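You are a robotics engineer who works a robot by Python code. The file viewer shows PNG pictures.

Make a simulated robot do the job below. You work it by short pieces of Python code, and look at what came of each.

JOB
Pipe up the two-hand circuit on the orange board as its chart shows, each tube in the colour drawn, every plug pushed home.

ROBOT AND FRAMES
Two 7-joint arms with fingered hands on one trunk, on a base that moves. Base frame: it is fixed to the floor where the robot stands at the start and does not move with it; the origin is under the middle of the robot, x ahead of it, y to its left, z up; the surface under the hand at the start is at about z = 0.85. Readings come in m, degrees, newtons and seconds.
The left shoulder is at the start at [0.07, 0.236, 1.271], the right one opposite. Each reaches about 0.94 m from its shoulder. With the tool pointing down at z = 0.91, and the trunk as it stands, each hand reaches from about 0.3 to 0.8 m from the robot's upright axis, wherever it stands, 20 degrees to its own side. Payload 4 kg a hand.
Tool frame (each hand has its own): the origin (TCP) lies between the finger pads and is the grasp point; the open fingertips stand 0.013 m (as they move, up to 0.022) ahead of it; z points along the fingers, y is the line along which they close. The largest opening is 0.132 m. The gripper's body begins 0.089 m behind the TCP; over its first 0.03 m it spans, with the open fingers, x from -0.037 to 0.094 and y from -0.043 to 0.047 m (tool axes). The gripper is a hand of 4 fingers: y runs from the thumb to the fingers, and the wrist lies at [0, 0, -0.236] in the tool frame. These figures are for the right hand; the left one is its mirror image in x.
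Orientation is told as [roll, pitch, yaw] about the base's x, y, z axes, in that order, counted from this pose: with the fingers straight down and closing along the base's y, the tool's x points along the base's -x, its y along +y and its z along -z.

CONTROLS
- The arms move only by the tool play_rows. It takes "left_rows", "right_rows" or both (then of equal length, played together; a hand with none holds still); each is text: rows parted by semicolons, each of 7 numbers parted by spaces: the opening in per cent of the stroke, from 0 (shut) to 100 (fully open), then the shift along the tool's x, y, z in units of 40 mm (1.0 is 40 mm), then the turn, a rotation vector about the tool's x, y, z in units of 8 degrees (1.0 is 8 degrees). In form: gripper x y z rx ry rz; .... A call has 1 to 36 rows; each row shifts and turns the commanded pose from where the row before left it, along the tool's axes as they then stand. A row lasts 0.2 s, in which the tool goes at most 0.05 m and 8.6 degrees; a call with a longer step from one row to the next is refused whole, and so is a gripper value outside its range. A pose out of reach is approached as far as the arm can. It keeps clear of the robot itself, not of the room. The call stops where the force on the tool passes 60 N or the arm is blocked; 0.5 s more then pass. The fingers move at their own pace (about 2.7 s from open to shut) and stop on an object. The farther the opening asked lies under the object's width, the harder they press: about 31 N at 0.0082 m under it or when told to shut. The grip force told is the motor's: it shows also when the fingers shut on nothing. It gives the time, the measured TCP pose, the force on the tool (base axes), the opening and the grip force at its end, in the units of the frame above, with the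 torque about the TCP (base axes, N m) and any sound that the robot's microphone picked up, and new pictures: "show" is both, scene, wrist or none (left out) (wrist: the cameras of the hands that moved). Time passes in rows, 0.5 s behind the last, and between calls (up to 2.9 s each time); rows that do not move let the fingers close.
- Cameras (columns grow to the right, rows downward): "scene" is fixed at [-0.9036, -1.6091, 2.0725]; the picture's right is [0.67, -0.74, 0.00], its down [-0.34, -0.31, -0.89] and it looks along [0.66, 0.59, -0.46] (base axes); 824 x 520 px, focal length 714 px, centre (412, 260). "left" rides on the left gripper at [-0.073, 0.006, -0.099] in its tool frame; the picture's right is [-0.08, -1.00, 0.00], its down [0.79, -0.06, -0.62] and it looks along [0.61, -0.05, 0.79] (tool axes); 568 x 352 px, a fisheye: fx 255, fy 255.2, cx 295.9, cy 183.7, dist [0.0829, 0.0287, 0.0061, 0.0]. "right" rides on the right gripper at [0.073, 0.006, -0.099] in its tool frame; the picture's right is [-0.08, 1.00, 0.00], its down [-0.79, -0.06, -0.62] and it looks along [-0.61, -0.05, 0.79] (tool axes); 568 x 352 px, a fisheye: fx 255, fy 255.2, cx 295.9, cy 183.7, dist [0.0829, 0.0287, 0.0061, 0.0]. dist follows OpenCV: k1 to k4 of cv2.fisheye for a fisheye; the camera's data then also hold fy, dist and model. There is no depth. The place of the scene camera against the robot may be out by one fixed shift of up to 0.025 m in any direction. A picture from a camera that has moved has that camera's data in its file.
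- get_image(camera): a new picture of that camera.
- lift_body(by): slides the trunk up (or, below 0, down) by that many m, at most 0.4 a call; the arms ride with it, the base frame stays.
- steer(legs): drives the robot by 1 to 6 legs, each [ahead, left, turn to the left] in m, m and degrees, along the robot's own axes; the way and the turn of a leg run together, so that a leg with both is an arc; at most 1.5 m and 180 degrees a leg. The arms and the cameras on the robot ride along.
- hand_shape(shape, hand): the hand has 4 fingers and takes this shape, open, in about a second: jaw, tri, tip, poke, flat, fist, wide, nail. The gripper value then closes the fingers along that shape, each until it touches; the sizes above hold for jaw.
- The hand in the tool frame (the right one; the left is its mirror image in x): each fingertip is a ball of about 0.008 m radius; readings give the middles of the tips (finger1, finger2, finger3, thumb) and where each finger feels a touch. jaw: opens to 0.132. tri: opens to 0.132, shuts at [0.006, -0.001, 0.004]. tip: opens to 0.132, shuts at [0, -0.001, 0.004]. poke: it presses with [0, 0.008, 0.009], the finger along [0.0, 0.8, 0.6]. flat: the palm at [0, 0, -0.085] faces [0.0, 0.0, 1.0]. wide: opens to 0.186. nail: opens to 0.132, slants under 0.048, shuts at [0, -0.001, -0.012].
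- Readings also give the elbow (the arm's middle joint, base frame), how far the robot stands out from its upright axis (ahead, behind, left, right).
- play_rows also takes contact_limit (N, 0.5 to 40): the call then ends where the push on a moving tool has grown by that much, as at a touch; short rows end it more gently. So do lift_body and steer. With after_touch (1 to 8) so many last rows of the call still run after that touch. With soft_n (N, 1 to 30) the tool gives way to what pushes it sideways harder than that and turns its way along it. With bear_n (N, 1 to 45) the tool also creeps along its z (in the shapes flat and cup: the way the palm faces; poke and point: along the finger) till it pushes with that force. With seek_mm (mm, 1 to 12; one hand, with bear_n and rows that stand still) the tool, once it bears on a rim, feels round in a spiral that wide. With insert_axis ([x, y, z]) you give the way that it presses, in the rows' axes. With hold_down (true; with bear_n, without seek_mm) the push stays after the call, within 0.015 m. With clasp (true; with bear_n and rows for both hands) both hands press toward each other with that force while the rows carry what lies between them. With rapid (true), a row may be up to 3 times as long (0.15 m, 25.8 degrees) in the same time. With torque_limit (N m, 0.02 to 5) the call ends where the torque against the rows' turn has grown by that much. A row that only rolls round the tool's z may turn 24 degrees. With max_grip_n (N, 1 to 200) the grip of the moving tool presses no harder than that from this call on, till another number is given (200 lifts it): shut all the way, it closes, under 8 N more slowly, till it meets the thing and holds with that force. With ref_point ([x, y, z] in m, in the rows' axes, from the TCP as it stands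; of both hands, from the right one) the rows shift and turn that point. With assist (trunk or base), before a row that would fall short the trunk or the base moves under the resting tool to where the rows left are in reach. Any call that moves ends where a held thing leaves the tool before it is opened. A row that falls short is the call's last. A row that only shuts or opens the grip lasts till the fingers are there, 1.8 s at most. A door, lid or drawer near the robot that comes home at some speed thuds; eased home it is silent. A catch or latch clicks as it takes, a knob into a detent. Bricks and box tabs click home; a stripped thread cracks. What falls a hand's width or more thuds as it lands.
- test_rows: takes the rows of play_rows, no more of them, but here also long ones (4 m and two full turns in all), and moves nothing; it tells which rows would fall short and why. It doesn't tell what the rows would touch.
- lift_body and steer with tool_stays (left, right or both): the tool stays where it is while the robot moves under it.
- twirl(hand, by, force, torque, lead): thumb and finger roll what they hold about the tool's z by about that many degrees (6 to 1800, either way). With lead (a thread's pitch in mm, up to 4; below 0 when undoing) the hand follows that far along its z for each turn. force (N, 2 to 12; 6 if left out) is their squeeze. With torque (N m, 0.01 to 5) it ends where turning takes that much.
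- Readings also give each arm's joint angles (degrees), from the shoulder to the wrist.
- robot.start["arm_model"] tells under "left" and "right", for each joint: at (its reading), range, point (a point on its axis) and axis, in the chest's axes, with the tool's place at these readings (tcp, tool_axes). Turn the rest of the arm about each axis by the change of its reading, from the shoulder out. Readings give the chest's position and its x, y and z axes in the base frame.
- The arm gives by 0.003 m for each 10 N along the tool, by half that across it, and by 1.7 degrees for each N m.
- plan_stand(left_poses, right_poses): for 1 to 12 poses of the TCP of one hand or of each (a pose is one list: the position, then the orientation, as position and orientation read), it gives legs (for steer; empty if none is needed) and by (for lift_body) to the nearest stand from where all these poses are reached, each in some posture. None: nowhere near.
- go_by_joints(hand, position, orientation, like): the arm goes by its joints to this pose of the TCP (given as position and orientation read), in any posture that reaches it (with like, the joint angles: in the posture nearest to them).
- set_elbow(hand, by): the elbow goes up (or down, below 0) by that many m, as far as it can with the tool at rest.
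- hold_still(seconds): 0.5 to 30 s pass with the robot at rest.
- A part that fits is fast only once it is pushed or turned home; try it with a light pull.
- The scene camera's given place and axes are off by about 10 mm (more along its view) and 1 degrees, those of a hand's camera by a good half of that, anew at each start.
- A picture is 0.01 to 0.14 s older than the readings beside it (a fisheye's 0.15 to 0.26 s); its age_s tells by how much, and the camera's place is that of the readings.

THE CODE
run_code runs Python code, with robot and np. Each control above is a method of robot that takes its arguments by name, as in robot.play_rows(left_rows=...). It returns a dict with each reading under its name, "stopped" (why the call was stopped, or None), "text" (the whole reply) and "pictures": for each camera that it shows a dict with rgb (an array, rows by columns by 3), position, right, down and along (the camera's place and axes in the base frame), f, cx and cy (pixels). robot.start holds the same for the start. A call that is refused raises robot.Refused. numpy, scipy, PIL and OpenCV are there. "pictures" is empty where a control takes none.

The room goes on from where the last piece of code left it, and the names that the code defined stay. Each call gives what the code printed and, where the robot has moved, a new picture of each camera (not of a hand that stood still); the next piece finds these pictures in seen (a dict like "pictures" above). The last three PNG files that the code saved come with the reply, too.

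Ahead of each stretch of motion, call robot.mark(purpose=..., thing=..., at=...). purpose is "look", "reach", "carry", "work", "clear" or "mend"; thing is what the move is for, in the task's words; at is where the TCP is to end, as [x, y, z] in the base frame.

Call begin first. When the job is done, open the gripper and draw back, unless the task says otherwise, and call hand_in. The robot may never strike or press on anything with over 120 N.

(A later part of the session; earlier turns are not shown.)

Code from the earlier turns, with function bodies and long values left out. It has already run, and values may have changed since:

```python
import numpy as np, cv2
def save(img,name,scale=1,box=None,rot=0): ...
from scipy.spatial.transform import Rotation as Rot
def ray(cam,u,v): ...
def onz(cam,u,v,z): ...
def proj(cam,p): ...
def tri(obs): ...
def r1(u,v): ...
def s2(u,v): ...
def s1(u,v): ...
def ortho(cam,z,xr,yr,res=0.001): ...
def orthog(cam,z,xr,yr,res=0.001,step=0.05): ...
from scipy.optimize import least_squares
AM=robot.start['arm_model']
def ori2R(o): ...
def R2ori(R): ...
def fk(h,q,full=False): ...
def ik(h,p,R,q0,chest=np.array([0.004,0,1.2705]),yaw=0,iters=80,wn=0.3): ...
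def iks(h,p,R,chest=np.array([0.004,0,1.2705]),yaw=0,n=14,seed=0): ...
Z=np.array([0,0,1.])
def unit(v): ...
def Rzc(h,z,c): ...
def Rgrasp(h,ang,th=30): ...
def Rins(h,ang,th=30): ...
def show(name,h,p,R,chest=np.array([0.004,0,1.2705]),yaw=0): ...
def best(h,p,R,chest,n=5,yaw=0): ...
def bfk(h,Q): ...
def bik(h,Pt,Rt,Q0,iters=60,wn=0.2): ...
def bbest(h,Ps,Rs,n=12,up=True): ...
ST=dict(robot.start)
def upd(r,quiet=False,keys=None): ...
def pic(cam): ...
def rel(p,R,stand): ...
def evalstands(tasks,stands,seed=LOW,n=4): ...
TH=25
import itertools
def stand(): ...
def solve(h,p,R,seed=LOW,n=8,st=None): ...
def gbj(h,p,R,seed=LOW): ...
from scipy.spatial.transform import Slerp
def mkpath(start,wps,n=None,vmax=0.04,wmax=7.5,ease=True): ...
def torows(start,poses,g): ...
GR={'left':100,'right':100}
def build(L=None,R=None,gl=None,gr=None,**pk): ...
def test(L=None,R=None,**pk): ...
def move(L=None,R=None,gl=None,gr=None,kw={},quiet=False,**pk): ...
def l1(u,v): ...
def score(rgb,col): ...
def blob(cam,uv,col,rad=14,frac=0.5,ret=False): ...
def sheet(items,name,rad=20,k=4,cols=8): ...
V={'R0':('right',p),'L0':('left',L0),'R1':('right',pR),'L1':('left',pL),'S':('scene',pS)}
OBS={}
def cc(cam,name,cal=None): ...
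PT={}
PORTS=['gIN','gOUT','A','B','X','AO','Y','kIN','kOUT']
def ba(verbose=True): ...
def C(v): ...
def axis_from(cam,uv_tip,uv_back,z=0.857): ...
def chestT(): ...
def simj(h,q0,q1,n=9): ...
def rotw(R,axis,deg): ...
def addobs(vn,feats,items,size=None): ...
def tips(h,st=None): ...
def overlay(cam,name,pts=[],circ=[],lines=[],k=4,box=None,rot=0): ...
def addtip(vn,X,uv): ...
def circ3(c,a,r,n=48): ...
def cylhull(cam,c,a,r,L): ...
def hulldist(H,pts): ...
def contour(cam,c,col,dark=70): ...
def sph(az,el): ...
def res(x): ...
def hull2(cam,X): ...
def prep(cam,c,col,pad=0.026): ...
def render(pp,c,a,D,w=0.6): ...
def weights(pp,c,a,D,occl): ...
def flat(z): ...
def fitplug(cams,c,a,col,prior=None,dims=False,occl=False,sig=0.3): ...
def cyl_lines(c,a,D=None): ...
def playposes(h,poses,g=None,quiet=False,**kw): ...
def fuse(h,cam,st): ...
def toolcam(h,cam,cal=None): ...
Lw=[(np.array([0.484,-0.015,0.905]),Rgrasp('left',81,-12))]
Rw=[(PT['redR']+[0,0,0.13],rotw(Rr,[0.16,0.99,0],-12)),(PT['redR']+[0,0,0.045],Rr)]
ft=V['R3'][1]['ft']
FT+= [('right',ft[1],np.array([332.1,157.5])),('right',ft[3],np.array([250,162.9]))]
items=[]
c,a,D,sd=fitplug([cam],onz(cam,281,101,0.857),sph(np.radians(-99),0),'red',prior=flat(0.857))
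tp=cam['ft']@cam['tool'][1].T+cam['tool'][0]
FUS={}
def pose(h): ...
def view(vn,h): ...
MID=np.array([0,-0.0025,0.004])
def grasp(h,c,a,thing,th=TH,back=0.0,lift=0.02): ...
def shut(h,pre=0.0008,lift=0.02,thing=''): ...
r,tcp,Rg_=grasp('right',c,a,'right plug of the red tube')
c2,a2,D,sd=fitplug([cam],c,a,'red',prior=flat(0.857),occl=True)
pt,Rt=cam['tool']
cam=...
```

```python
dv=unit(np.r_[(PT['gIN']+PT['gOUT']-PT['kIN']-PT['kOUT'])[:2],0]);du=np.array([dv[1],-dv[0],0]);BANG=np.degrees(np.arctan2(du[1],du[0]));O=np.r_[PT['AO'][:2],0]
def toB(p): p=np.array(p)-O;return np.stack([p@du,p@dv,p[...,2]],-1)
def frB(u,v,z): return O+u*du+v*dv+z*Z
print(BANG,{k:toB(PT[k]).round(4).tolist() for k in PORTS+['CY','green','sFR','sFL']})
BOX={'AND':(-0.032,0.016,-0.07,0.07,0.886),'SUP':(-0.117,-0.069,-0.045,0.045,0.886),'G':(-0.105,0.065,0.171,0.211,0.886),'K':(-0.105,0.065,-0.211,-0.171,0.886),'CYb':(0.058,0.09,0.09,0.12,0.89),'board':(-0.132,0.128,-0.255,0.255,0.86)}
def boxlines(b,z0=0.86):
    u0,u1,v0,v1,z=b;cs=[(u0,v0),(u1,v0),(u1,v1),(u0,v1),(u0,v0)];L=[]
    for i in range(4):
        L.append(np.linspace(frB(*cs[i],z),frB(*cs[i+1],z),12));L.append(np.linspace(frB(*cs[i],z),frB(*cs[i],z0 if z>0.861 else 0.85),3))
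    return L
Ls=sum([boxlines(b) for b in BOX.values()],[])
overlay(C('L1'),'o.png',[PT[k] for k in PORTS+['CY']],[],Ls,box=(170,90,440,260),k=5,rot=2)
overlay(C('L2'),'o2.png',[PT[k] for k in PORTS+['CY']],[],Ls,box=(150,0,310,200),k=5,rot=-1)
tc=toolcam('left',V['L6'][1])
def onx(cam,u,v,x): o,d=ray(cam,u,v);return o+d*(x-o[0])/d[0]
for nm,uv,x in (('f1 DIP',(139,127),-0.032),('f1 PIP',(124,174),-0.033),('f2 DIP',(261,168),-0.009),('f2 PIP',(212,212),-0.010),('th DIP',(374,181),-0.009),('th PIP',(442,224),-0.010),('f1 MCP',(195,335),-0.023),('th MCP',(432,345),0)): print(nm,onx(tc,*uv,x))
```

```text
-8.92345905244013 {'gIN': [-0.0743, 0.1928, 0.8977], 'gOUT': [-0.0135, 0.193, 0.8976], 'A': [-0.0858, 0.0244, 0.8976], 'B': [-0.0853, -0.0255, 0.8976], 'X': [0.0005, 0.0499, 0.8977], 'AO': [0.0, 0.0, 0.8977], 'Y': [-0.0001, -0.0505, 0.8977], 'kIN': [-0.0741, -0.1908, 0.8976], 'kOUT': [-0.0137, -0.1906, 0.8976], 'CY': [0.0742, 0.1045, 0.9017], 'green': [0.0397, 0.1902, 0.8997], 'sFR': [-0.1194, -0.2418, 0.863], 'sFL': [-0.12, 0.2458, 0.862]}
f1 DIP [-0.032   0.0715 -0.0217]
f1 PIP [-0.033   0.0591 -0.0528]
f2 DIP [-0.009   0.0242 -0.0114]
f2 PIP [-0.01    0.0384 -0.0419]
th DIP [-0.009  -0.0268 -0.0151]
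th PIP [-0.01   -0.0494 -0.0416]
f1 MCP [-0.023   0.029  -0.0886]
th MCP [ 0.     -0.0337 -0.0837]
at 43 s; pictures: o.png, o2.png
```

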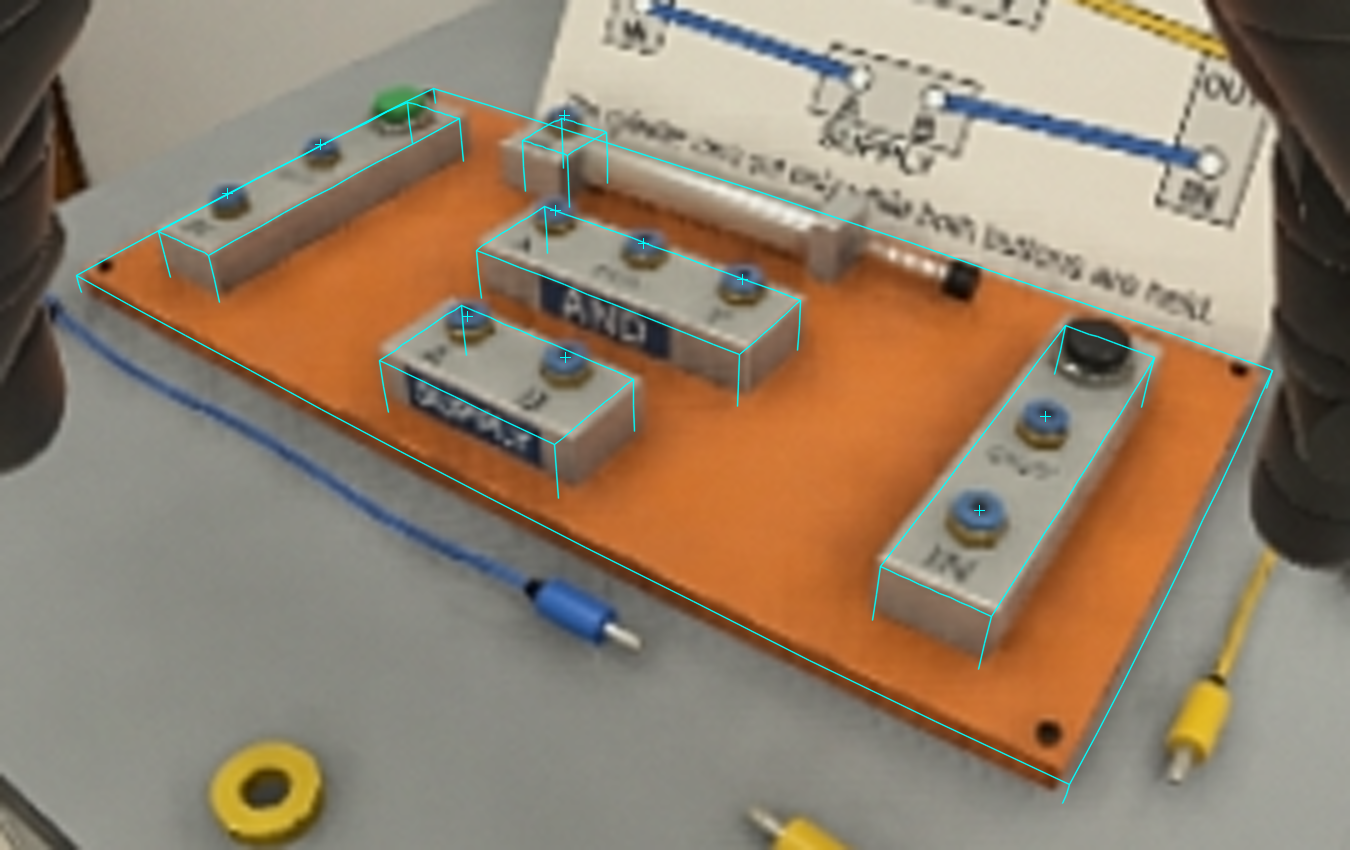

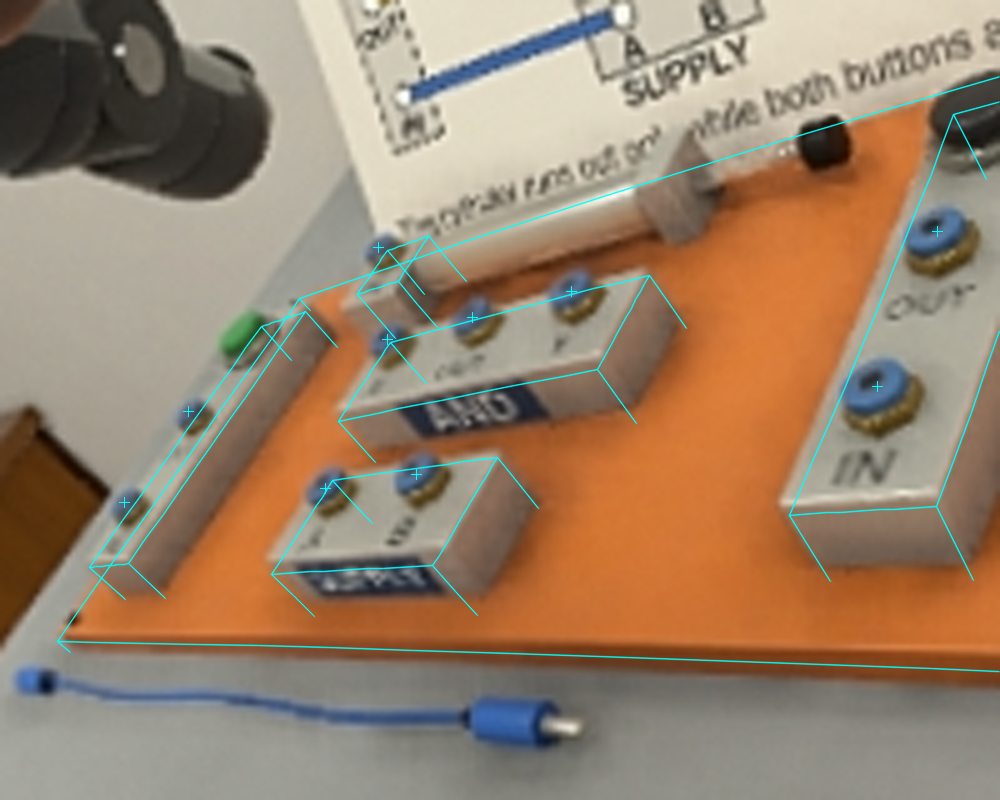

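```python
for a_,b_ in (((644,234),(168.8,118.8)),((749,268),(152.4,75.0))):
    X,e=tri([(C('L1'),*l1(*a_)),(C('L2'),*b_)]);print(X,toB(X),e)
X,e=tri([(C('L1'),*l1(661,50)),(C('S0'),*s1(546,72))]);print('top left',X,toB(X),e)
X,e=tri([(C('R0'),*r1(529,238)),(C('S0'),*s2(566,87))]);print('piston top',X,toB(X),e)
X,e=tri([(C('R0'),*r1(551,354)),(C('S0'),*s2(566,207))]);print('piston base',X,toB(X),e)
X,e=tri([(C('R0'),*r1(853,415)),(C('S0'),*s2(642,265))]);print('glass top',X,toB(X),e)
print('glass base',onz(C('R0'),*r1(832,487),0.85))
print('chart2 foot',toB(onz(C('R0'),*r1(559,315),0.85)),onz(C('R0'),*r1(559,315),0.85),toB(onz(C('S0'),*s2(951,375),0.85)),onz(C('S0'),*s2(951,375),0.85))
print('bAL',onz(C('L2'),286.3,191,0.857),onz(C('S'),303,233,0.857))
```

```text
[0.9687 0.2748 0.9355] [0.1511 0.1066 0.9355] [[-0.0, 0.0], [0.1, -0.0]]
[0.9605 0.1515 0.9229] [ 0.1621 -0.0165  0.9229] [[0.1, -0.1], [-0.1, -0.0]]
top left [1.1011 0.3208 1.1154] [0.2748 0.1726 1.1154] [[0.1, 0.1], [0.1, 0.1]]
piston top [ 0.7804 -0.1377  0.9811] [ 0.029  -0.3301  0.9811] [[-0.0, -0.3], [0.1, -0.1]]
piston base [ 0.7842 -0.1348  0.8586] [ 0.0324 -0.3266  0.8586] [[-0.0, 0.1], [-0.0, 0.0]]
glass top [ 0.6335 -0.3465  0.9401] [-0.0836 -0.5591  0.9401] [[-0.2, 0.9], [-0.3, 0.3]]
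glass base [ 0.6361 -0.3495  0.85  ]
chart2 foot [ 0.0919 -0.3195  0.85  ] [ 0.8441 -0.137   0.85  ] [ 0.1    -0.7339  0.85  ] [ 0.7879 -0.5476  0.85  ]
bAL [0.6851 0.4595 0.857 ] [0.6892 0.4649 0.857 ]
at 43 s; pictures: none, as the robot has not moved
```

```python
Xs=[]
for a_,b_ in (((749,268),(580,394)),((787,279),(620,415)),((925,312),(735,461)),((661,50),(546,72)),((790,207),(637,322)),((729,129),(594,206))):
    X,e=tri([(C('L1'),*l1(*a_)),(C('S0'),*s1(*b_))]);print(toB(X),e);Xs.append(toB(X))
Xs=np.array(Xs);co=np.linalg.lstsq(np.c_[np.ones(len(Xs)),Xs[:,1],Xs[:,2]-0.85],Xs[:,0],rcond=None)[0];print(co)
BOX={'AND':(-0.032,0.017,-0.071,0.071,0.888),'SUP':(-0.117,-0.068,-0.046,0.046,0.888),'G':(-0.105,0.069,0.171,0.212,0.888),'K':(-0.105,0.069,-0.212,-0.170,0.888),'CYb':(0.057,0.091,0.09,0.136,0.892),'barrel':(0.06,0.088,-0.05,0.09,0.892),'rod':(0.066,0.082,-0.115,-0.05,0.885),'board':(-0.132,0.128,-0.255,0.255,0.864)}
CYL={k:(*toB(PT[k])[:2],0.0085,0.900+(0.004 if k=='CY' else 0)) for k in PORTS+['CY']}
CYL.update(green=(0.04,0.191,0.015,0.904),black=(0.04,-0.191,0.015,0.904),piston=(0.031,-0.328,0.005,0.985),pbase=(0.031,-0.328,0.02,0.863),glass=(-0.082,-0.56,0.023,0.945),rcyl=(*toB(PT['rcyl'])[:2],0.011,0.876),ring=(*toB(PT['ring'])[:2],0.017,0.858),rods=(*toB(np.array([0.53,-0.455,0]))[:2],0.04,1.0))
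def sdf(X,plugs=()):
    B=toB(X);out={}
    for k,(u0,u1,v0,v1,z) in BOX.items():
        d=np.stack([np.maximum(u0-B[:,0],B[:,0]-u1),np.maximum(v0-B[:,1],B[:,1]-v1),B[:,2]-z],1);out[k]=np.linalg.norm(np.maximum(d,0),axis=1)+np.minimum(d.max(1),0)
    cy=dict(CYL)
    for k in plugs: cy['P'+k]=(*CYL[k][:2],0.007,0.928);cy['T'+k]=(*CYL[k][:2],0.003,0.975)
    for k,(u,v,r,z) in cy.items():
        d=np.stack([np.hypot(B[:,0]-u,B[:,1]-v)-r,B[:,2]-z],1);out[k]=np.linalg.norm(np.maximum(d,0),axis=1)+np.minimum(d.max(1),0)
    out['chart']=np.where((B[:,1]>-0.27)&(B[:,1]<0.19),(co[0]+co[1]*B[:,1]+co[2]*(B[:,2]-0.85)-B[:,0])/np.hypot(1,co[2]),1)
    out['chart2']=np.where((B[:,1]>-0.745)&(B[:,1]<-0.31),(0.092+0.47*(B[:,2]-0.85)-B[:,0])/1.1,1)
    return out
def handpts(h,state):
    ch=[]
    sp={'hold':[(0.083,0.002),(0.0725,-0.0217),(0.060,-0.0528)],'open':[(0.101,-0.011),(0.087,-0.031),(0.066,-0.058)]}[state]
    o=0 if state=='hold' else 0.008
    for x in (0.023,-0.023): ch.append(('sp%+d'%np.sign(x),[(x,*sp[0],0.009),(x,*sp[1],0.011),(x,*sp[2],0.012),(x,0.029,-0.0886,0.015)]))
    ch.append(('mid',[(0,0.009+o,0.005,0.008),(0,0.0242+o,-0.0114,0.011),(0,0.0384+o/2,-0.042,0.012),(0,0.029,-0.0886,0.015)]))
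    ch.append(('th',[(0,-0.0145-o,0.003,0.009),(0,-0.0268-o,-0.015,0.012),(0,-0.0494-o/2,-0.0416,0.013),(0,-0.0337,-0.0837,0.016)]))
    ch.append(('body',[(0,0,-0.125,0.046),(0,0,-0.24,0.045)]));ch.append(('cam',[(0.073,0.006,-0.105,0.024),(0.04,0,-0.13,0.015)]))
    P_=[];N=[]
    for n,c in ch:
        c=np.array(c)
        for i in range(len(c)-1):
            s_=np.linspace(c[i],c[i+1],7);P_.append(s_);N+=[n]*7
    P_=np.vstack(P_)
    if h=='left':P_[:,0]*=-1
    return P_,np.array(N)
def clear(h,p,R,state='hold',plugs=(),skip=()):
    P_,N=handpts(h,state);X=P_[:,:3]@R.T+p;o=sdf(X,plugs);res=[]
    for k,d in o.items():
        if k in skip:continue
        d=d-P_[:,3];i=d.argmin();res.append((round(float(d[i])*1000,1),k,str(N[i])))
    return sorted(res)
PLUGC=np.array([0,-0.002,0.009])
def inspose(h,port,psi,dz=0.0,th=TH,pc=PLUGC):
    R=Rins(h,psi+BANG,th);top=0.8995+(0.004 if port=='CY' else 0)
    return np.r_[PT[port][:2],top+0.013+dz]-R@pc,R
def scan(h,port,plugs=(),psis=range(-75,76,15)):
    print(h,port,plugs)
    for psi in psis:
        p,R=inspose(h,port,psi)
        print('  ',psi,clear(h,p,R,'hold',plugs,[port])[:2],clear(h,p,R,'open',plugs,[port])[:2])
scan('left','CY');scan('right','AO');scan('right','CY')
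```

```text
[ 0.1578 -0.0188  0.9255] [[0.0, 0.1], [-0.0, 0.1]]
[ 0.1674 -0.0573  0.9194] [[-0.0, -0.4], [0.0, -0.2]]
[ 0.1662 -0.198   0.9295] [[-0.0, 0.0], [-0.0, 0.0]]
[0.2748 0.1726 1.1154] [[0.1, 0.1], [0.1, 0.1]]
[ 0.1998 -0.0385  0.9828] [[-0.0, -0.1], [-0.0, -0.1]]
[0.23   0.0531 1.0442] [[0.1, 0.2], [0.1, 0.2]]
[ 0.1196 -0.0075  0.5847]
left CY ()
   -75 [(-13.5, 'chart', 'sp-1'), (18.0, 'CYb', 'th')] [(-23.2, 'chart', 'sp-1'), (18.2, 'CYb', 'mid')]
   -60 [(-2.9, 'chart', 'sp-1'), (16.8, 'green', 'sp-1')] [(-8.6, 'chart', 'sp-1'), (17.4, 'green', 'sp-1')]
   -45 [(9.9, 'green', 'sp-1'), (11.5, 'chart', 'sp-1')] [(11.7, 'green', 'sp-1'), (18.1, 'CYb', 'th')]
   -30 [(2.2, 'green', 'sp-1'), (11.9, 'G', 'sp-1')] [(5.3, 'green', 'sp-1'), (15.5, 'G', 'sp-1')]
   -15 [(-5.6, 'green', 'sp-1'), (4.8, 'G', 'sp-1')] [(-2.2, 'green', 'sp-1'), (7.9, 'G', 'sp-1')]
   0 [(-11.7, 'green', 'sp-1'), (1.6, 'G', 'sp-1')] [(-7.8, 'green', 'sp-1'), (7.1, 'G', 'sp-1')]
   15 [(-14.4, 'green', 'sp-1'), (1.6, 'G', 'sp-1')] [(-3.8, 'green', 'sp-1'), (7.1, 'G', 'sp-1')]
   30 [(1.7, 'G', 'sp-1'), (6.5, 'green', 'sp-1')] [(1.2, 'gOUT', 'sp-1'), (7.1, 'G', 'sp-1')]
   45 [(11.7, 'G', 'sp-1'), (18.0, 'CYb', 'th')] [(11.9, 'G', 'sp-1'), (18.0, 'barrel', 'th')]
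   60 [(15.1, 'X', 'sp-1'), (18.0, 'CYb', 'th')] [(17.3, 'X', 'sp-1'), (18.0, 'CYb', 'th')]
   75 [(8.1, 'X', 'sp-1'), (14.4, 'AND', 'sp-1')] [(11.3, 'X', 'sp-1'), (16.3, 'AND', 'sp-1')]
right AO ()
   -75 [(-6.4, 'A', 'sp-1'), (-2.4, 'SUP', 'sp-1')] [(-1.6, 'A', 'sp-1'), (3.1, 'SUP', 'sp-1')]
   -60 [(-13.1, 'B', 'sp-1'), (-2.4, 'SUP', 'sp-1')] [(-0.3, 'B', 'sp-1'), (3.1, 'SUP', 'sp-1')]
   -45 [(-7.7, 'B', 'sp-1'), (-1.8, 'SUP', 'sp-1')] [(-2.2, 'B', 'sp-1'), (4.6, 'SUP', 'sp-1')]
   -30 [(-0.2, 'B', 'sp-1'), (4.6, 'SUP', 'sp-1')] [(3.8, 'B', 'sp-1'), (10.5, 'X', 'th')]
   -15 [(2.1, 'AND', 'sp-1'), (8.0, 'B', 'sp-1')] [(10.6, 'B', 'sp-1'), (12.2, 'X', 'th')]
   0 [(4.5, 'AND', 'sp-1'), (14.9, 'B', 'sp-1')] [(15.1, 'Y', 'mid'), (16.0, 'X', 'th')]
   15 [(7.3, 'AND', 'sp-1'), (14.7, 'Y', 'mid')] [(11.2, 'Y', 'mid'), (18.0, 'AND', 'th')]
   30 [(5.7, 'AND', 'sp-1'), (12.5, 'Y', 'mid')] [(10.4, 'Y', 'mid'), (18.0, 'AND', 'th')]
   45 [(9.7, 'AND', 'sp-1'), (10.8, 'rod', 'sp-1')] [(10.8, 'rod', 'sp-1'), (11.9, 'Y', 'mid')]
   60 [(-2.1, 'barrel', 'sp-1'), (0.6, 'rod', 'sp-1')] [(6.1, 'rod', 'sp-1'), (16.4, 'Y', 'mid')]
   75 [(-6.4, 'barrel', 'sp-1'), (4.8, 'rod', 'sp-1')] [(0.8, 'barrel', 'sp-1'), (8.7, 'rod', 'sp-1')]
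right CY ()
   -75 [(17.7, 'green', 'sp-1'), (18.0, 'CYb', 'th')] [(18.1, 'CYb', 'th'), (18.3, 'green', 'sp-1')]
   -60 [(2.7, 'AND', 'sp-1'), (9.7, 'X', 'sp-1')] [(8.2, 'AND', 'sp-1'), (18.0, 'CYb', 'th')]
   -45 [(-10.4, 'X', 'sp-1'), (1.6, 'AND', 'sp-1')] [(2.1, 'X', 'sp-1'), (7.1, 'AND', 'sp-1')]
   -30 [(-5.8, 'X', 'sp-1'), (1.6, 'AND', 'sp-1')] [(-1.0, 'X', 'sp-1'), (7.1, 'AND', 'sp-1')]
   -15 [(1.4, 'X', 'sp-1'), (8.6, 'AND', 'sp-1')] [(4.8, 'X', 'sp-1'), (7.0, 'AO', 'sp-1')]
   0 [(-2.1, 'barrel', 'sp-1'), (9.1, 'X', 'sp-1')] [(9.2, 'barrel', 'sp-1'), (12.4, 'X', 'sp-1')]
   15 [(-2.4, 'barrel', 'sp-1'), (16.2, 'X', 'sp-1')] [(3.1, 'barrel', 'sp-1'), (17.8, 'X', 'sp-1')]
   30 [(2.0, 'barrel', 'sp-1'), (18.0, 'CYb', 'th')] [(6.4, 'barrel', 'sp-1'), (18.0, 'CYb', 'th')]
   45 [(9.1, 'barrel', 'sp-1'), (12.5, 'chart', 'sp-1')] [(11.6, 'chart', 'sp-1'), (13.7, 'barrel', 'sp-1')]
   60 [(-2.2, 'chart', 'sp-1'), (17.9, 'barrel', 'sp-1')] [(-7.6, 'chart', 'sp-1'), (18.2, 'CYb', 'mid')]
   75 [(-13.0, 'chart', 'sp-1'), (18.0, 'CYb', 'th')] [(-22.5, 'chart', 'sp-1'), (18.2, 'CYb', 'mid')]
at 43 s; pictures: none, as the robot has not moved
```

```python
def scan(h,port,plugs=(),psis=range(-75,76,15),back=0.0):
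    print(h,port,plugs)
    for psi in psis:
        p,R=inspose(h,port,psi,dz=back)
        a_=clear(h,p,R,'hold',plugs,[port])[0];b_=clear(h,p,R,'open',plugs,[port])[0]
        if min(a_[0],b_[0])>-3: print('  ',psi,a_,b_)
pl=['CY','AO']
scan('left','gOUT',pl,back=0.004);scan('right','X',pl,back=0.004);scan('left','X',pl,back=0.004)
pl+=['gOUT','X']
scan('left','Y',pl,back=0.004);scan('right','Y',pl,back=0.004);scan('right','kOUT',pl,back=0.004)
pl+=['Y','kOUT']
scan('left','gIN',pl,back=0.004);scan('right','A',pl,back=0.004)
pl+=['gIN','A']
scan('left','B',pl,back=0.004);scan('right','B',pl,back=0.004);scan('right','kIN',pl,back=0.004)
INS=np.array([25,10,-35,75,0,-25,112.])
tasks=[('left',*inspose('left','CY',-45)),('right',*inspose('right','AO',40)),('left',*inspose('left','CY',-45,0.08)),('right',*inspose('right','AO',40,0.1))]
stands=list(itertools.product([0.06,0.12,0.18],[0.1,0.2,0.3],[-12,0,12],[1.44]))
sc,Q=evalstands(tasks,stands,INS)
for i in np.argsort(-sc.min(1))[:12]: print(stands[i],sc[i].round(),Q[i,:2].round().astype(int).tolist())
```

```text
left gOUT ['CY', 'AO']
   -75 (12.3, 'G', 'sp-1') (18.0, 'green', 'mid')
   -60 (20.3, 'gIN', 'th') (17.7, 'gIN', 'th')
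   -45 (19.2, 'gIN', 'th') (18.1, 'gIN', 'th')
   -30 (21.3, 'gIN', 'th') (21.9, 'gIN', 'th')
   -15 (22.0, 'G', 'th') (22.0, 'G', 'th')
   0 (22.0, 'G', 'th') (22.0, 'G', 'th')
   15 (22.0, 'G', 'th') (22.0, 'G', 'th')
   30 (19.2, 'G', 'sp-1') (22.0, 'G', 'th')
   45 (10.8, 'G', 'sp-1') (16.3, 'G', 'sp-1')
   60 (4.2, 'G', 'sp-1') (11.9, 'G', 'sp-1')
   75 (1.6, 'G', 'sp-1') (12.9, 'G', 'sp-1')
right X ['CY', 'AO']
   -75 (1.5, 'A', 'sp-1') (7.6, 'SUP', 'sp-1')
   -15 (2.8, 'AND', 'sp-1') (4.9, 'B', 'sp-1')
   0 (1.6, 'AND', 'sp-1') (5.9, 'PAO', 'mid')
   75 (-2.4, 'barrel', 'sp-1') (4.0, 'barrel', 'sp-1')
left X ['CY', 'AO']
   -45 (-0.3, 'TCY', 'sp+1') (5.1, 'CYb', 'sp-1')
   -30 (19.7, 'CYb', 'sp-1') (15.1, 'G', 'sp-1')
   -15 (21.9, 'PAO', 'th') (12.6, 'G', 'sp-1')
   0 (13.9, 'PAO', 'th') (8.2, 'PAO', 'th')
   15 (3.6, 'PAO', 'th') (-1.8, 'PAO', 'th')
   75 (-2.4, 'A', 'sp-1') (2.1, 'A', 'sp-1')
left Y ['CY', 'AO', 'gOUT', 'X']
   0 (1.6, 'AND', 'sp-1') (-2.6, 'TX', 'sp+1')
   15 (3.0, 'AND', 'sp-1') (4.9, 'A', 'sp-1')
   75 (1.0, 'B', 'sp-1') (7.8, 'SUP', 'sp-1')
right Y ['CY', 'AO', 'gOUT', 'X']
   -15 (4.4, 'PAO', 'th') (-1.0, 'PAO', 'th')
   0 (14.7, 'PAO', 'th') (9.0, 'PAO', 'th')
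   15 (22.0, 'AND', 'th') (11.6, 'K', 'sp-1')
   30 (22.0, 'AND', 'th') (14.0, 'K', 'sp-1')
   45 (14.1, 'rod', 'sp-1') (21.1, 'black', 'sp-1')
   60 (4.6, 'rod', 'sp-1') (13.1, 'rod', 'sp-1')
   75 (4.6, 'rod', 'sp-1') (12.4, 'rod', 'sp-1')
right kOUT ['CY', 'AO', 'gOUT', 'X']
   -75 (1.6, 'K', 'sp-1') (13.0, 'K', 'sp-1')
   -60 (3.4, 'K', 'sp-1') (11.6, 'K', 'sp-1')
   -45 (10.1, 'K', 'sp-1') (15.5, 'K', 'sp-1')
   -30 (18.2, 'K', 'sp-1') (22.0, 'K', 'th')
   -15 (22.0, 'K', 'th') (22.0, 'K', 'th')
   0 (22.0, 'K', 'th') (22.0, 'K', 'th')
   15 (22.0, 'K', 'th') (22.0, 'K', 'th')
   30 (21.2, 'kIN', 'th') (22.0, 'K', 'th')
   45 (19.1, 'kIN', 'th') (18.0, 'kIN', 'th')
   60 (20.1, 'kIN', 'th') (17.5, 'kIN', 'th')
   75 (10.3, 'K', 'sp-1') (17.4, 'black', 'mid')
left gIN ['CY', 'AO', 'gOUT', 'X', 'Y', 'kOUT']
   -75 (12.1, 'G', 'sp-1') (22.0, 'G', 'th')
   -60 (22.0, 'G', 'th') (22.0, 'G', 'th')
   -45 (22.0, 'G', 'th') (22.0, 'G', 'th')
   -30 (22.0, 'G', 'th') (22.0, 'G', 'th')
   -15 (22.0, 'G', 'th') (22.0, 'G', 'th')
   0 (22.0, 'G', 'th') (22.0, 'G', 'th')
   15 (22.0, 'G', 'th') (22.0, 'G', 'th')
   30 (22.0, 'G', 'th') (22.0, 'G', 'th')
   45 (22.0, 'G', 'th') (22.0, 'G', 'th')
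   60 (22.0, 'G', 'th') (22.0, 'G', 'th')
   75 (22.0, 'G', 'th') (22.0, 'G', 'th')
right A ['CY', 'AO', 'gOUT', 'X', 'Y', 'kOUT']
   -75 (22.0, 'SUP', 'th') (22.0, 'SUP', 'th')
   -60 (22.0, 'SUP', 'th') (22.0, 'SUP', 'th')
   -45 (22.0, 'SUP', 'th') (22.0, 'SUP', 'th')
   -30 (18.4, 'SUP', 'sp-1') (22.0, 'SUP', 'th')
   -15 (5.5, 'SUP', 'sp-1') (22.0, 'SUP', 'th')
   0 (8.2, 'SUP', 'sp-1') (18.2, 'B', 'mid')
   15 (10.1, 'SUP', 'sp-1') (14.9, 'B', 'mid')
   30 (8.8, 'SUP', 'sp-1') (14.2, 'B', 'mid')
   45 (2.8, 'AND', 'sp-1') (7.1, 'AND', 'sp-1')
left B ['CY', 'AO', 'gOUT', 'X', 'Y', 'kOUT', 'gIN', 'A']
   0 (7.5, 'SUP', 'sp-1') (5.8, 'PA', 'mid')
   15 (4.7, 'SUP', 'sp-1') (15.2, 'PA', 'mid')
   30 (17.9, 'SUP', 'sp-1') (22.0, 'SUP', 'th')
   45 (22.0, 'SUP', 'th') (22.0, 'SUP', 'th')
   60 (22.0, 'SUP', 'th') (22.0, 'SUP', 'th')
   75 (22.0, 'SUP', 'th') (22.1, 'SUP', 'th')
right B ['CY', 'AO', 'gOUT', 'X', 'Y', 'kOUT', 'gIN', 'A']
   -75 (8.0, 'PA', 'th') (13.2, 'PA', 'th')
   -15 (3.5, 'PA', 'th') (-1.9, 'PA', 'th')
   0 (13.8, 'PA', 'th') (8.1, 'PA', 'th')
   15 (21.8, 'PA', 'th') (16.2, 'PA', 'th')
   30 (22.0, 'SUP', 'th') (21.7, 'PA', 'th')
   45 (19.4, 'AND', 'sp-1') (22.0, 'SUP', 'th')
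   60 (5.6, 'TY', 'sp+1') (21.8, 'TY', 'sp+1')
right kIN ['CY', 'AO', 'gOUT', 'X', 'Y', 'kOUT', 'gIN', 'A']
   -75 (11.1, 'TA', 'body') (11.1, 'TA', 'body')
   -60 (22.0, 'K', 'th') (22.0, 'K', 'th')
   -45 (22.0, 'K', 'th') (22.0, 'K', 'th')
   -30 (22.0, 'K', 'th') (22.0, 'K', 'th')
   -15 (22.0, 'K', 'th') (22.0, 'K', 'th')
   0 (22.0, 'K', 'th') (22.0, 'K', 'th')
   15 (22.0, 'K', 'th') (22.0, 'K', 'th')
   30 (22.0, 'K', 'th') (22.0, 'K', 'th')
   45 (22.0, 'K', 'th') (22.0, 'K', 'th')
   60 (22.0, 'K', 'th') (22.0, 'K', 'th')
   75 (10.5, 'K', 'sp-1') (22.0, 'K', 'th')
(0.18, 0.2, 0, 1.44) [43. 39. 39. 44.] [[38, 22, -45, 45, -35, 17, 111], [8, 16, -39, 83, -2, -15, 110]]
(0.18, 0.3, -12, 1.44) [49. 39. 46. 43.] [[24, 26, -35, 63, -26, 6, 115], [15, 16, -38, 76, -16, -9, 109]]
(0.18, 0.3, 0, 1.44) [36. 48. 38. 42.] [[38, 13, -47, 45, -29, 10, 112], [4, 25, -29, 86, -11, -10, 113]]
(0.12, 0.3, -12, 1.44) [38. 33. 44. 38.] [[37, 21, -38, 40, -30, 14, 112], [24, 10, -38, 61, -18, -5, 109]]
(0.18, 0.2, -12, 1.44) [53. 31. 41. 34.] [[22, 35, -31, 62, -31, 14, 116], [17, 8, -47, 73, -6, -13, 108]]
(0.18, 0.1, 0, 1.44) [33. 30. 35. 34.] [[42, 27, -49, 35, -39, 30, 109], [14, 7, -49, 75, 8, -18, 108]]
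(0.12, 0.2, -12, 1.44) [36. 25. 39. 29.] [[37, 29, -38, 38, -35, 22, 111], [26, 2, -47, 58, -8, -8, 110]]
(0.18, 0.1, -12, 1.44) [48. 21. 39. 25.] [[23, 42, -31, 54, -36, 25, 114], [21, -2, -58, 64, 5, -14, 110]]
(0.18, 0.2, 12, 1.44) [15. 47. 33. 35.] [[53, 1, -82, 17, -18, 38, 131], [-1, 24, -31, 91, 4, -16, 113]]
(0.12, 0.1, -12, 1.44) [23. 15. 36. 20.] [[43, 34, -50, 25, -35, 39, 114], [30, -8, -58, 46, 2, -8, 114]]
(0.18, 0.3, 12, 1.44) [ 9. 51. 25. 34.] [[53, -10, -90, 11, -8, 34, 141], [-9, 30, -17, 93, -7, -9, 116]]
(0.06, 0.1, -12, 1.44) [-1. -1. 19. 14.] [[51, 32, -84, 21, 0, 48, 153], [46, -23, -57, 6, -1, 10, 119]]
at 43 s; pictures: none, as the robot has not moved
```

```python
def handhand(pl,pr):
    A_,na=handpts('left','hold');B_,nb=handpts('right','hold')
    a=A_[:,:3]@pl[1].T+pl[0];b=B_[:,:3]@pr[1].T+pr[0]
    d=np.linalg.norm(a[:,None]-b[None],axis=2)-A_[:,3][:,None]-B_[:,3][None];i,j=np.unravel_index(d.argmin(),d.shape)
    return round(float(d.min())*1000),str(na[i]),str(nb[j])
def check(L=None,R=None,plugs=(),state='hold',skip=(),**pk):
    rows,G,paths=build(L,R,**pk);N=len(list(paths.values())[0])
    for i in range(N):
        ps={h:(paths[h][i] if h in paths else pose(h)) for h in('left','right')}
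        bk={h:ps[h][0]+ps[h][1]@PLUGC for h in ps}
        ax={h:ps[h][1]@np.array([(1 if h=='left' else -1)*np.cos(np.radians(TH)),0,np.sin(np.radians(TH))]) for h in ps}
        print(i,'d %.3f'%np.linalg.norm(bk['left']-bk['right']),'el',[int(np.degrees(np.arcsin(np.clip(-ax[h][2],-1,1)))) for h in ax],handhand(ps['left'],ps['right']),[clear(h,*ps[h],state,plugs,skip)[0] for h in paths])
    print(robot.test_rows(**rows)['text'].split('\n')[0])
def tostand(p,R,s_from,s_to):
    """pose that becomes (p,R) when the base goes from s_from to s_to"""
    Rf=Rot.from_euler('z',s_from[2],degrees=True).as_matrix();Rt=Rot.from_euler('z',s_to[2],degrees=True).as_matrix()
    return Rf@Rt.T@(np.array(p)-[s_to[0],s_to[1],0])+[s_from[0],s_from[1],0],Rf@Rt.T@R
SB=(0.15,0.18,-8)
pl_,Rl=inspose('left','CY',-45,0.10);pl_=pl_+[-0.05,0.01,0]
pr_,Rr_=inspose('right','AO',40,0.11);pr_=pr_+[-0.04,-0.035,0]
eL=tostand(pl_,Rl,stand(),SB);eR=tostand(pr_,Rr_,stand(),SB);print(eL[0],eR[0])
Lw=[(np.array([0.495,-0.01,0.95]),Rgrasp('left',80,-25)),(eL[0]*0.6+0.4*np.array([0.495,-0.01,1.02]),Rins('left',-80)),eL]
Rw=[(np.array([0.445,-0.28,0.945]),Rgrasp('right',-100,-20)),(eR[0]*0.6+0.4*np.array([0.445,-0.26,1.02]),Rins('right',60)),eR]
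check(L=Lw,R=Rw,n=20)
```

```text
[0.5975 0.0784 1.0203] [ 0.5034 -0.065   1.0263]
0 d 0.326 el [38, 3] (136, 'cam', 'body') [(70.8, 'board', 'sp-1'), (38.3, 'rods', 'sp-1')]
1 d 0.322 el [42, 9] (151, 'cam', 'cam') [(75.6, 'board', 'sp-1'), (41.6, 'rods', 'sp-1')]
2 d 0.317 el [46, 16] (163, 'cam', 'cam') [(80.9, 'board', 'sp-1'), (47.2, 'rods', 'sp-1')]
3 d 0.311 el [50, 22] (175, 'cam', 'cam') [(85.6, 'board', 'sp-1'), (54.7, 'rods', 'sp-1')]
4 d 0.303 el [53, 29] (187, 'cam', 'cam') [(91.2, 'board', 'sp-1'), (63.7, 'rods', 'sp-1')]
5 d 0.296 el [57, 35] (200, 'cam', 'cam') [(94.7, 'K', 'sp-1'), (70.2, 'rods', 'sp-1')]
6 d 0.289 el [60, 42] (214, 'cam', 'cam') [(97.9, 'K', 'sp-1'), (75.4, 'rods', 'sp-1')]
7 d 0.281 el [64, 48] (228, 'cam', 'cam') [(101.5, 'K', 'sp-1'), (81.4, 'rods', 'sp-1')]
8 d 0.269 el [67, 54] (237, 'cam', 'cam') [(105.0, 'K', 'sp-1'), (88.4, 'glass', 'sp-1')]
9 d 0.253 el [71, 60] (239, 'th', 'th') [(108.0, 'K', 'sp-1'), (96.3, 'glass', 'sp-1')]
10 d 0.236 el [74, 65] (221, 'th', 'th') [(110.3, 'K', 'sp-1'), (108.8, 'glass', 'sp-1')]
11 d 0.219 el [78, 71] (204, 'th', 'th') [(111.4, 'K', 'sp-1'), (124.0, 'glass', 'sp-1')]
12 d 0.204 el [81, 77] (188, 'th', 'th') [(111.7, 'K', 'sp-1'), (131.4, 'rcyl', 'sp-1')]
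13 d 0.191 el [85, 83] (174, 'th', 'th') [(110.9, 'K', 'sp-1'), (129.9, 'rcyl', 'sp-1')]
14 d 0.182 el [85, 85] (163, 'th', 'th') [(112.4, 'K', 'sp-1'), (129.5, 'rcyl', 'sp-1')]
15 d 0.174 el [86, 86] (153, 'th', 'th') [(115.1, 'K', 'sp-1'), (130.8, 'rcyl', 'sp-1')]
16 d 0.168 el [87, 87] (143, 'th', 'th') [(118.8, 'K', 'sp-1'), (132.6, 'rcyl', 'sp-1')]
17 d 0.163 el [88, 88] (133, 'th', 'th') [(116.5, 'SUP', 'sp-1'), (135.1, 'rcyl', 'sp-1')]
18 d 0.160 el [89, 89] (124, 'th', 'th') [(111.1, 'SUP', 'sp-1'), (138.1, 'rcyl', 'sp-1')]
19 d 0.158 el [90, 90] (118, 'th', 'th') [(108.8, 'B', 'sp-1'), (139.8, 'rcyl', 'sp-1')]
left hand would fall short: row 2, 3, 4, 5, 6, 7, 8, 9, 10, 11, 12 (row 2: the arm would meet the robot's body; short by 0.007 m and 2.0 degrees; another posture of the arm reaches the last pose; with assist the robot looks for a place from which the rows are in reach)
at 43 s; pictures: scene
```

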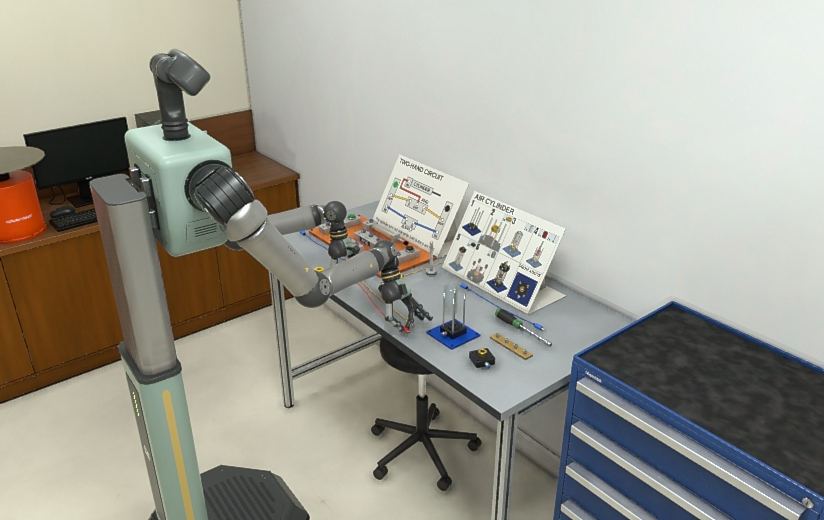

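```python
def mixR(R1,R2,t): return Slerp([0,1],Rot.from_matrix([R1,R2]))(t).as_matrix()
Lw=[(np.array([0.535,0.02,0.975]),mixR(pose('left')[1],eL[1],0.5)),eL]
Rw=[(np.array([0.455,-0.225,0.975]),mixR(pose('right')[1],eR[1],0.5)),eR]
check(L=Lw,R=Rw,n=18)
```

```text
0 d 0.323 el [38, 2] (132, 'cam', 'body') [(69.5, 'board', 'sp-1'), (40.6, 'rods', 'sp-1')]
1 d 0.315 el [41, 7] (135, 'cam', 'cam') [(71.3, 'board', 'sp-1'), (47.3, 'rods', 'sp-1')]
2 d 0.306 el [44, 12] (139, 'cam', 'cam') [(74.1, 'board', 'sp-1'), (54.8, 'rods', 'sp-1')]
3 d 0.297 el [47, 17] (143, 'cam', 'cam') [(77.6, 'board', 'sp-1'), (63.0, 'rods', 'sp-1')]
4 d 0.288 el [50, 22] (149, 'cam', 'cam') [(81.6, 'board', 'sp-1'), (72.0, 'rods', 'sp-1')]
5 d 0.278 el [53, 28] (156, 'cam', 'cam') [(84.6, 'K', 'sp-1'), (81.8, 'rods', 'sp-1')]
6 d 0.269 el [56, 33] (163, 'cam', 'cam') [(86.0, 'K', 'sp-1'), (92.3, 'rods', 'sp-1')]
7 d 0.259 el [59, 38] (170, 'cam', 'cam') [(87.7, 'K', 'sp-1'), (103.6, 'rods', 'sp-1')]
8 d 0.249 el [62, 44] (178, 'cam', 'cam') [(89.5, 'K', 'sp-1'), (111.4, 'glass', 'sp-1')]
9 d 0.239 el [66, 49] (185, 'cam', 'cam') [(91.9, 'K', 'sp-1'), (117.8, 'glass', 'sp-1')]
10 d 0.229 el [69, 54] (192, 'cam', 'cam') [(95.2, 'K', 'sp-1'), (125.3, 'glass', 'sp-1')]
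11 d 0.218 el [72, 60] (192, 'th', 'th') [(99.3, 'K', 'sp-1'), (133.9, 'glass', 'sp-1')]
12 d 0.207 el [75, 65] (180, 'th', 'th') [(104.1, 'K', 'sp-1'), (143.8, 'glass', 'sp-1')]
13 d 0.197 el [78, 70] (167, 'th', 'th') [(109.5, 'K', 'sp-1'), (143.7, 'rcyl', 'sp-1')]
14 d 0.186 el [81, 76] (153, 'th', 'th') [(115.4, 'K', 'sp-1'), (140.7, 'rcyl', 'sp-1')]
15 d 0.175 el [85, 81] (140, 'th', 'th') [(112.5, 'SUP', 'sp-1'), (139.0, 'rcyl', 'sp-1')]
16 d 0.164 el [88, 87] (125, 'th', 'th') [(109.9, 'SUP', 'sp-1'), (139.0, 'rcyl', 'sp-1')]
17 d 0.158 el [89, 89] (118, 'th', 'th') [(108.8, 'B', 'sp-1'), (139.8, 'rcyl', 'sp-1')]
left hand would fall short: row 5, 6, 7, 8, 9, 10, 11, 12, 13 (row 5: the arm would meet the robot's body; short by 0.01 m and 4.0 degrees; another posture of the arm reaches the last pose; with assist the robot looks for a place from which the rows are in reach)
at 43 s; pictures: scene
```

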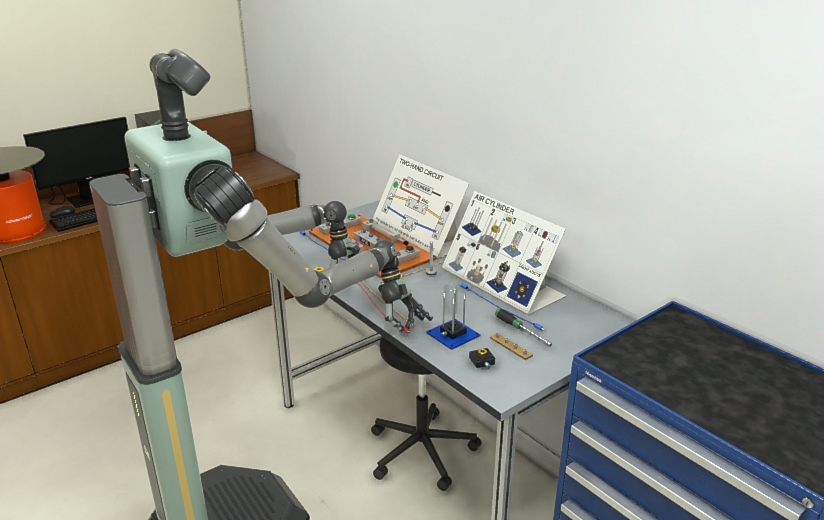

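```python
def family(h,p,R,q0,st=None,steps=range(-90,60,10)):
    """solutions with joint 3 fixed at several values"""
    st=st or stand();pr,Rr=rel(p,R,st);out=[];rg=np.array(AM[h]['range'])
    for j3 in steps:
        def f(x):
            q=np.insert(x,2,j3);t,Rt=fk(h,q);return np.r_[t-pr,0.3*Rot.from_matrix(Rt@Rr.T).as_rotvec()]
        s=least_squares(f,np.delete(np.array(q0,float),2),max_nfev=40);q=np.insert(s.x,2,j3)
        if s.cost<1e-7: out.append((q,np.minimum(q-rg[:,0],rg[:,1]-q).min(),fk(h,q,True)[2][3]))
    return out
print(ST['left_joint angles'],ST['right_joint angles'])
for nm,w in (('now',pose('left')),('mid',Lw[0]),('end',eL)):
    print(nm)
    for q,m,e in family('left',*w,[24,0,-30,70,-20,-70,70],steps=range(-100,50,20)): print('  ',q.round(),round(m),e.round(3))
```

```text
[24.5, -11.7, 13.3, 70.0, -57.8, -95.1, 53.6] [28.4, 9.3, -33.4, 66.9, -2.7, -97.2, 25.6]
now
   [  71.   23. -100.   69.  -59.   -2.  138.] 25 [ 0.379  0.341 -0.113]
   [ 61.  23. -80.  65. -69. -14. 128.] 15 [ 0.36   0.341 -0.156]
   [ 52.  20. -60.  62. -76. -28. 120.] 8 [ 0.34   0.328 -0.195]
   [ 44.  15. -40.  59. -82. -43. 112.] 2 [ 0.32   0.305 -0.228]
   [ 38.   8. -20.  57. -87. -61. 103.] -3 [ 0.302  0.271 -0.254]
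   [ 33.  -1.   0.  57. -87. -79.  91.] -3 [ 0.284  0.229 -0.272]
mid
   [  70.   46. -100.   86.  -29.    4.  148.] 24 [ 0.311  0.465 -0.093]
   [ 58.  46. -80.  85. -40.  -1. 140.] 32 [ 0.292  0.465 -0.134]
   [ 46.  43. -60.  83. -50.  -7. 131.] 34 [ 0.274  0.453 -0.176]
   [ 36.  37. -40.  81. -61. -15. 123.] 23 [ 0.257  0.427 -0.219]
   [ 29.  27. -20.  78. -71. -27. 113.] 13 [ 0.245  0.383 -0.26 ]
   [ 26.  14.   0.  75. -81. -42. 104.] 3 [ 0.241  0.322 -0.289]
   [ 27.   2.  20.  72. -90. -60.  95.] -6 [ 0.249  0.256 -0.296]
   [  53.   -4.   40.   27. -194. -113.  190.] -110 [ 0.359  0.232 -0.189]
end
   [  60.   56. -100.   84.    7.   13.  160.] 12 [ 0.253  0.508 -0.111]
   [ 48.  56. -80.  84.  -4.  13. 152.] 20 [ 0.232  0.508 -0.141]
   [ 36.  54. -60.  84. -15.  12. 143.] 29 [ 0.213  0.5   -0.174]
   [ 26.  48. -40.  83. -28.   9. 133.] 39 [ 0.196  0.48  -0.211]
   [ 19.  39. -20.  81. -43.   3. 122.] 41 [ 0.184  0.444 -0.253]
   [ 16.  26.   0.  77. -58.  -8. 109.] 26 [ 0.185  0.386 -0.29 ]
   [ 19.  12.  20.  74. -71. -23.  97.] 13 [ 0.202  0.319 -0.309]
   [ 24.   1.  40.  70. -82. -40.  87.] 2 [ 0.232  0.26  -0.305]
at 43 s; pictures: none, as the robot has not moved
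```

```python
def reach(L=None,R=None,**pk):
    rows,G,paths=build(L,R,**pk);return robot.test_rows(**rows)['text'].split('\n')[0]
for fw,dx,dz in ((15,0.02,0.01),(25,0.03,0.02),(30,0.04,0.03)):
    w1=(pose('left')[0]+[dx,0,dz],rotw(pose('left')[1],[0.16,0.99,0],-fw))
    Lw=[w1,eL]
    print(fw,reach(L=Lw,R=Rw,n=18))
```

```text
15 every row is in reach
25 every row is in reach
30 every row is in reach
at 43 s; pictures: scene
```

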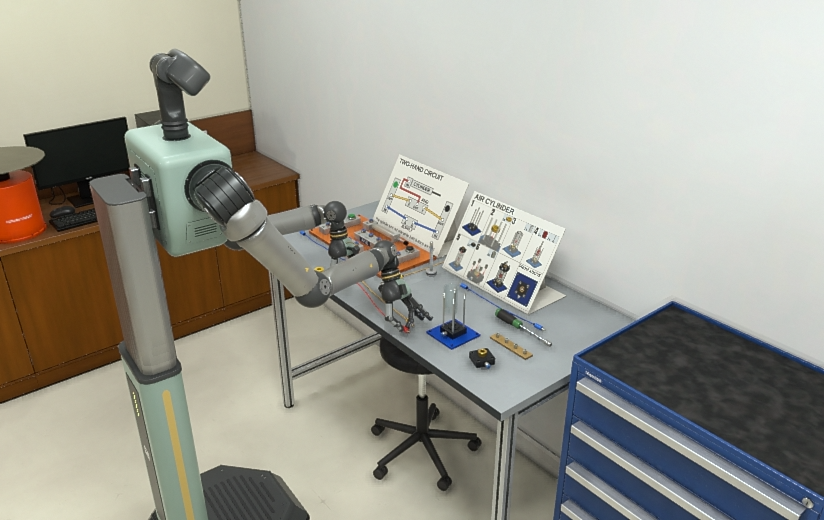

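```python
Lw=[(pose('left')[0]+[0.03,0,0.02],rotw(pose('left')[1],[0.16,0.99,0],-22)),eL]
Rw=[(pose('right')[0]+[0.01,0.03,0.04],rotw(rotw(pose('right')[1],[0.16,0.99,0],-18),[0.99,-0.16,0],10)),eR]
rows,G,paths=build(Lw,Rw,n=19)
print([handhand(a_,b_)[0] for a_,b_ in zip(paths['left'],paths['right'])],[round(np.linalg.norm(a_[0]-b_[0]),3) for a_,b_ in zip(paths['left'],paths['right'])],min(clear('right',*b_)[0] for b_ in paths['right']))
t=reach(Lw,Rw,n=19);print(t)
if t.startswith('every'):
    robot.mark(purpose='carry',thing='red tube',at=eL[0].tolist())
    move(Lw,Rw,n=19)
    view('L8','left');view('R6','right')
```

```text
[126, 120, 112, 104, 99, 102, 108, 116, 125, 135, 146, 157, 168, 166, 155, 145, 134, 124, 118] [np.float64(0.322), np.float64(0.315), np.float64(0.306), np.float64(0.297), np.float64(0.287), np.float64(0.277), np.float64(0.268), np.float64(0.259), np.float64(0.25), np.float64(0.242), np.float64(0.234), np.float64(0.226), np.float64(0.218), np.float64(0.21), np.float64(0.201), np.float64(0.193), np.float64(0.185), np.float64(0.176), np.float64(0.172)] (40.3, 'rods', 'sp-1')
every row is in reach
t 49.3 stopped None
  left [0.5966, 0.0771, 1.0191] [-0.5, -64.9, -58.2] F [-0.4, 0.3, 0.2] T [0.0, -0.03, 0.03] w 0.0071 g 14.2 q [22, 4, 33, 72, -79, -33, 91]
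  right [0.5006, -0.0639, 1.0266] [0.6, 65.1, -152.7] F [0.3, 0.1, 0.2] T [-0.06, -0.04, 0.0] w 0.0094 g 13.9 q [-1, -8, -12, 99, -26, -37, 86]
   {'left_touch': [None, [-0.0008, 0.0037, 0.0056], None, [-0.0015, -0.0092, 0.0054]], 'right_touch': [None, [0.0004, 0.0045, 0.0063], None, [0.0009, -0.0079, 0.0046]], "left joints allow a turn about the tool's z of": [320.0, -80.0], "right joints allow a turn about the tool's z of": [0.0, -360.0]}
   err left [-0.9 -1.3 -1.2] mm 0.3 deg
   err right [-2.8  1.1  0.3] mm 0.4 deg
at 49 s; pictures: scene, right, left
```

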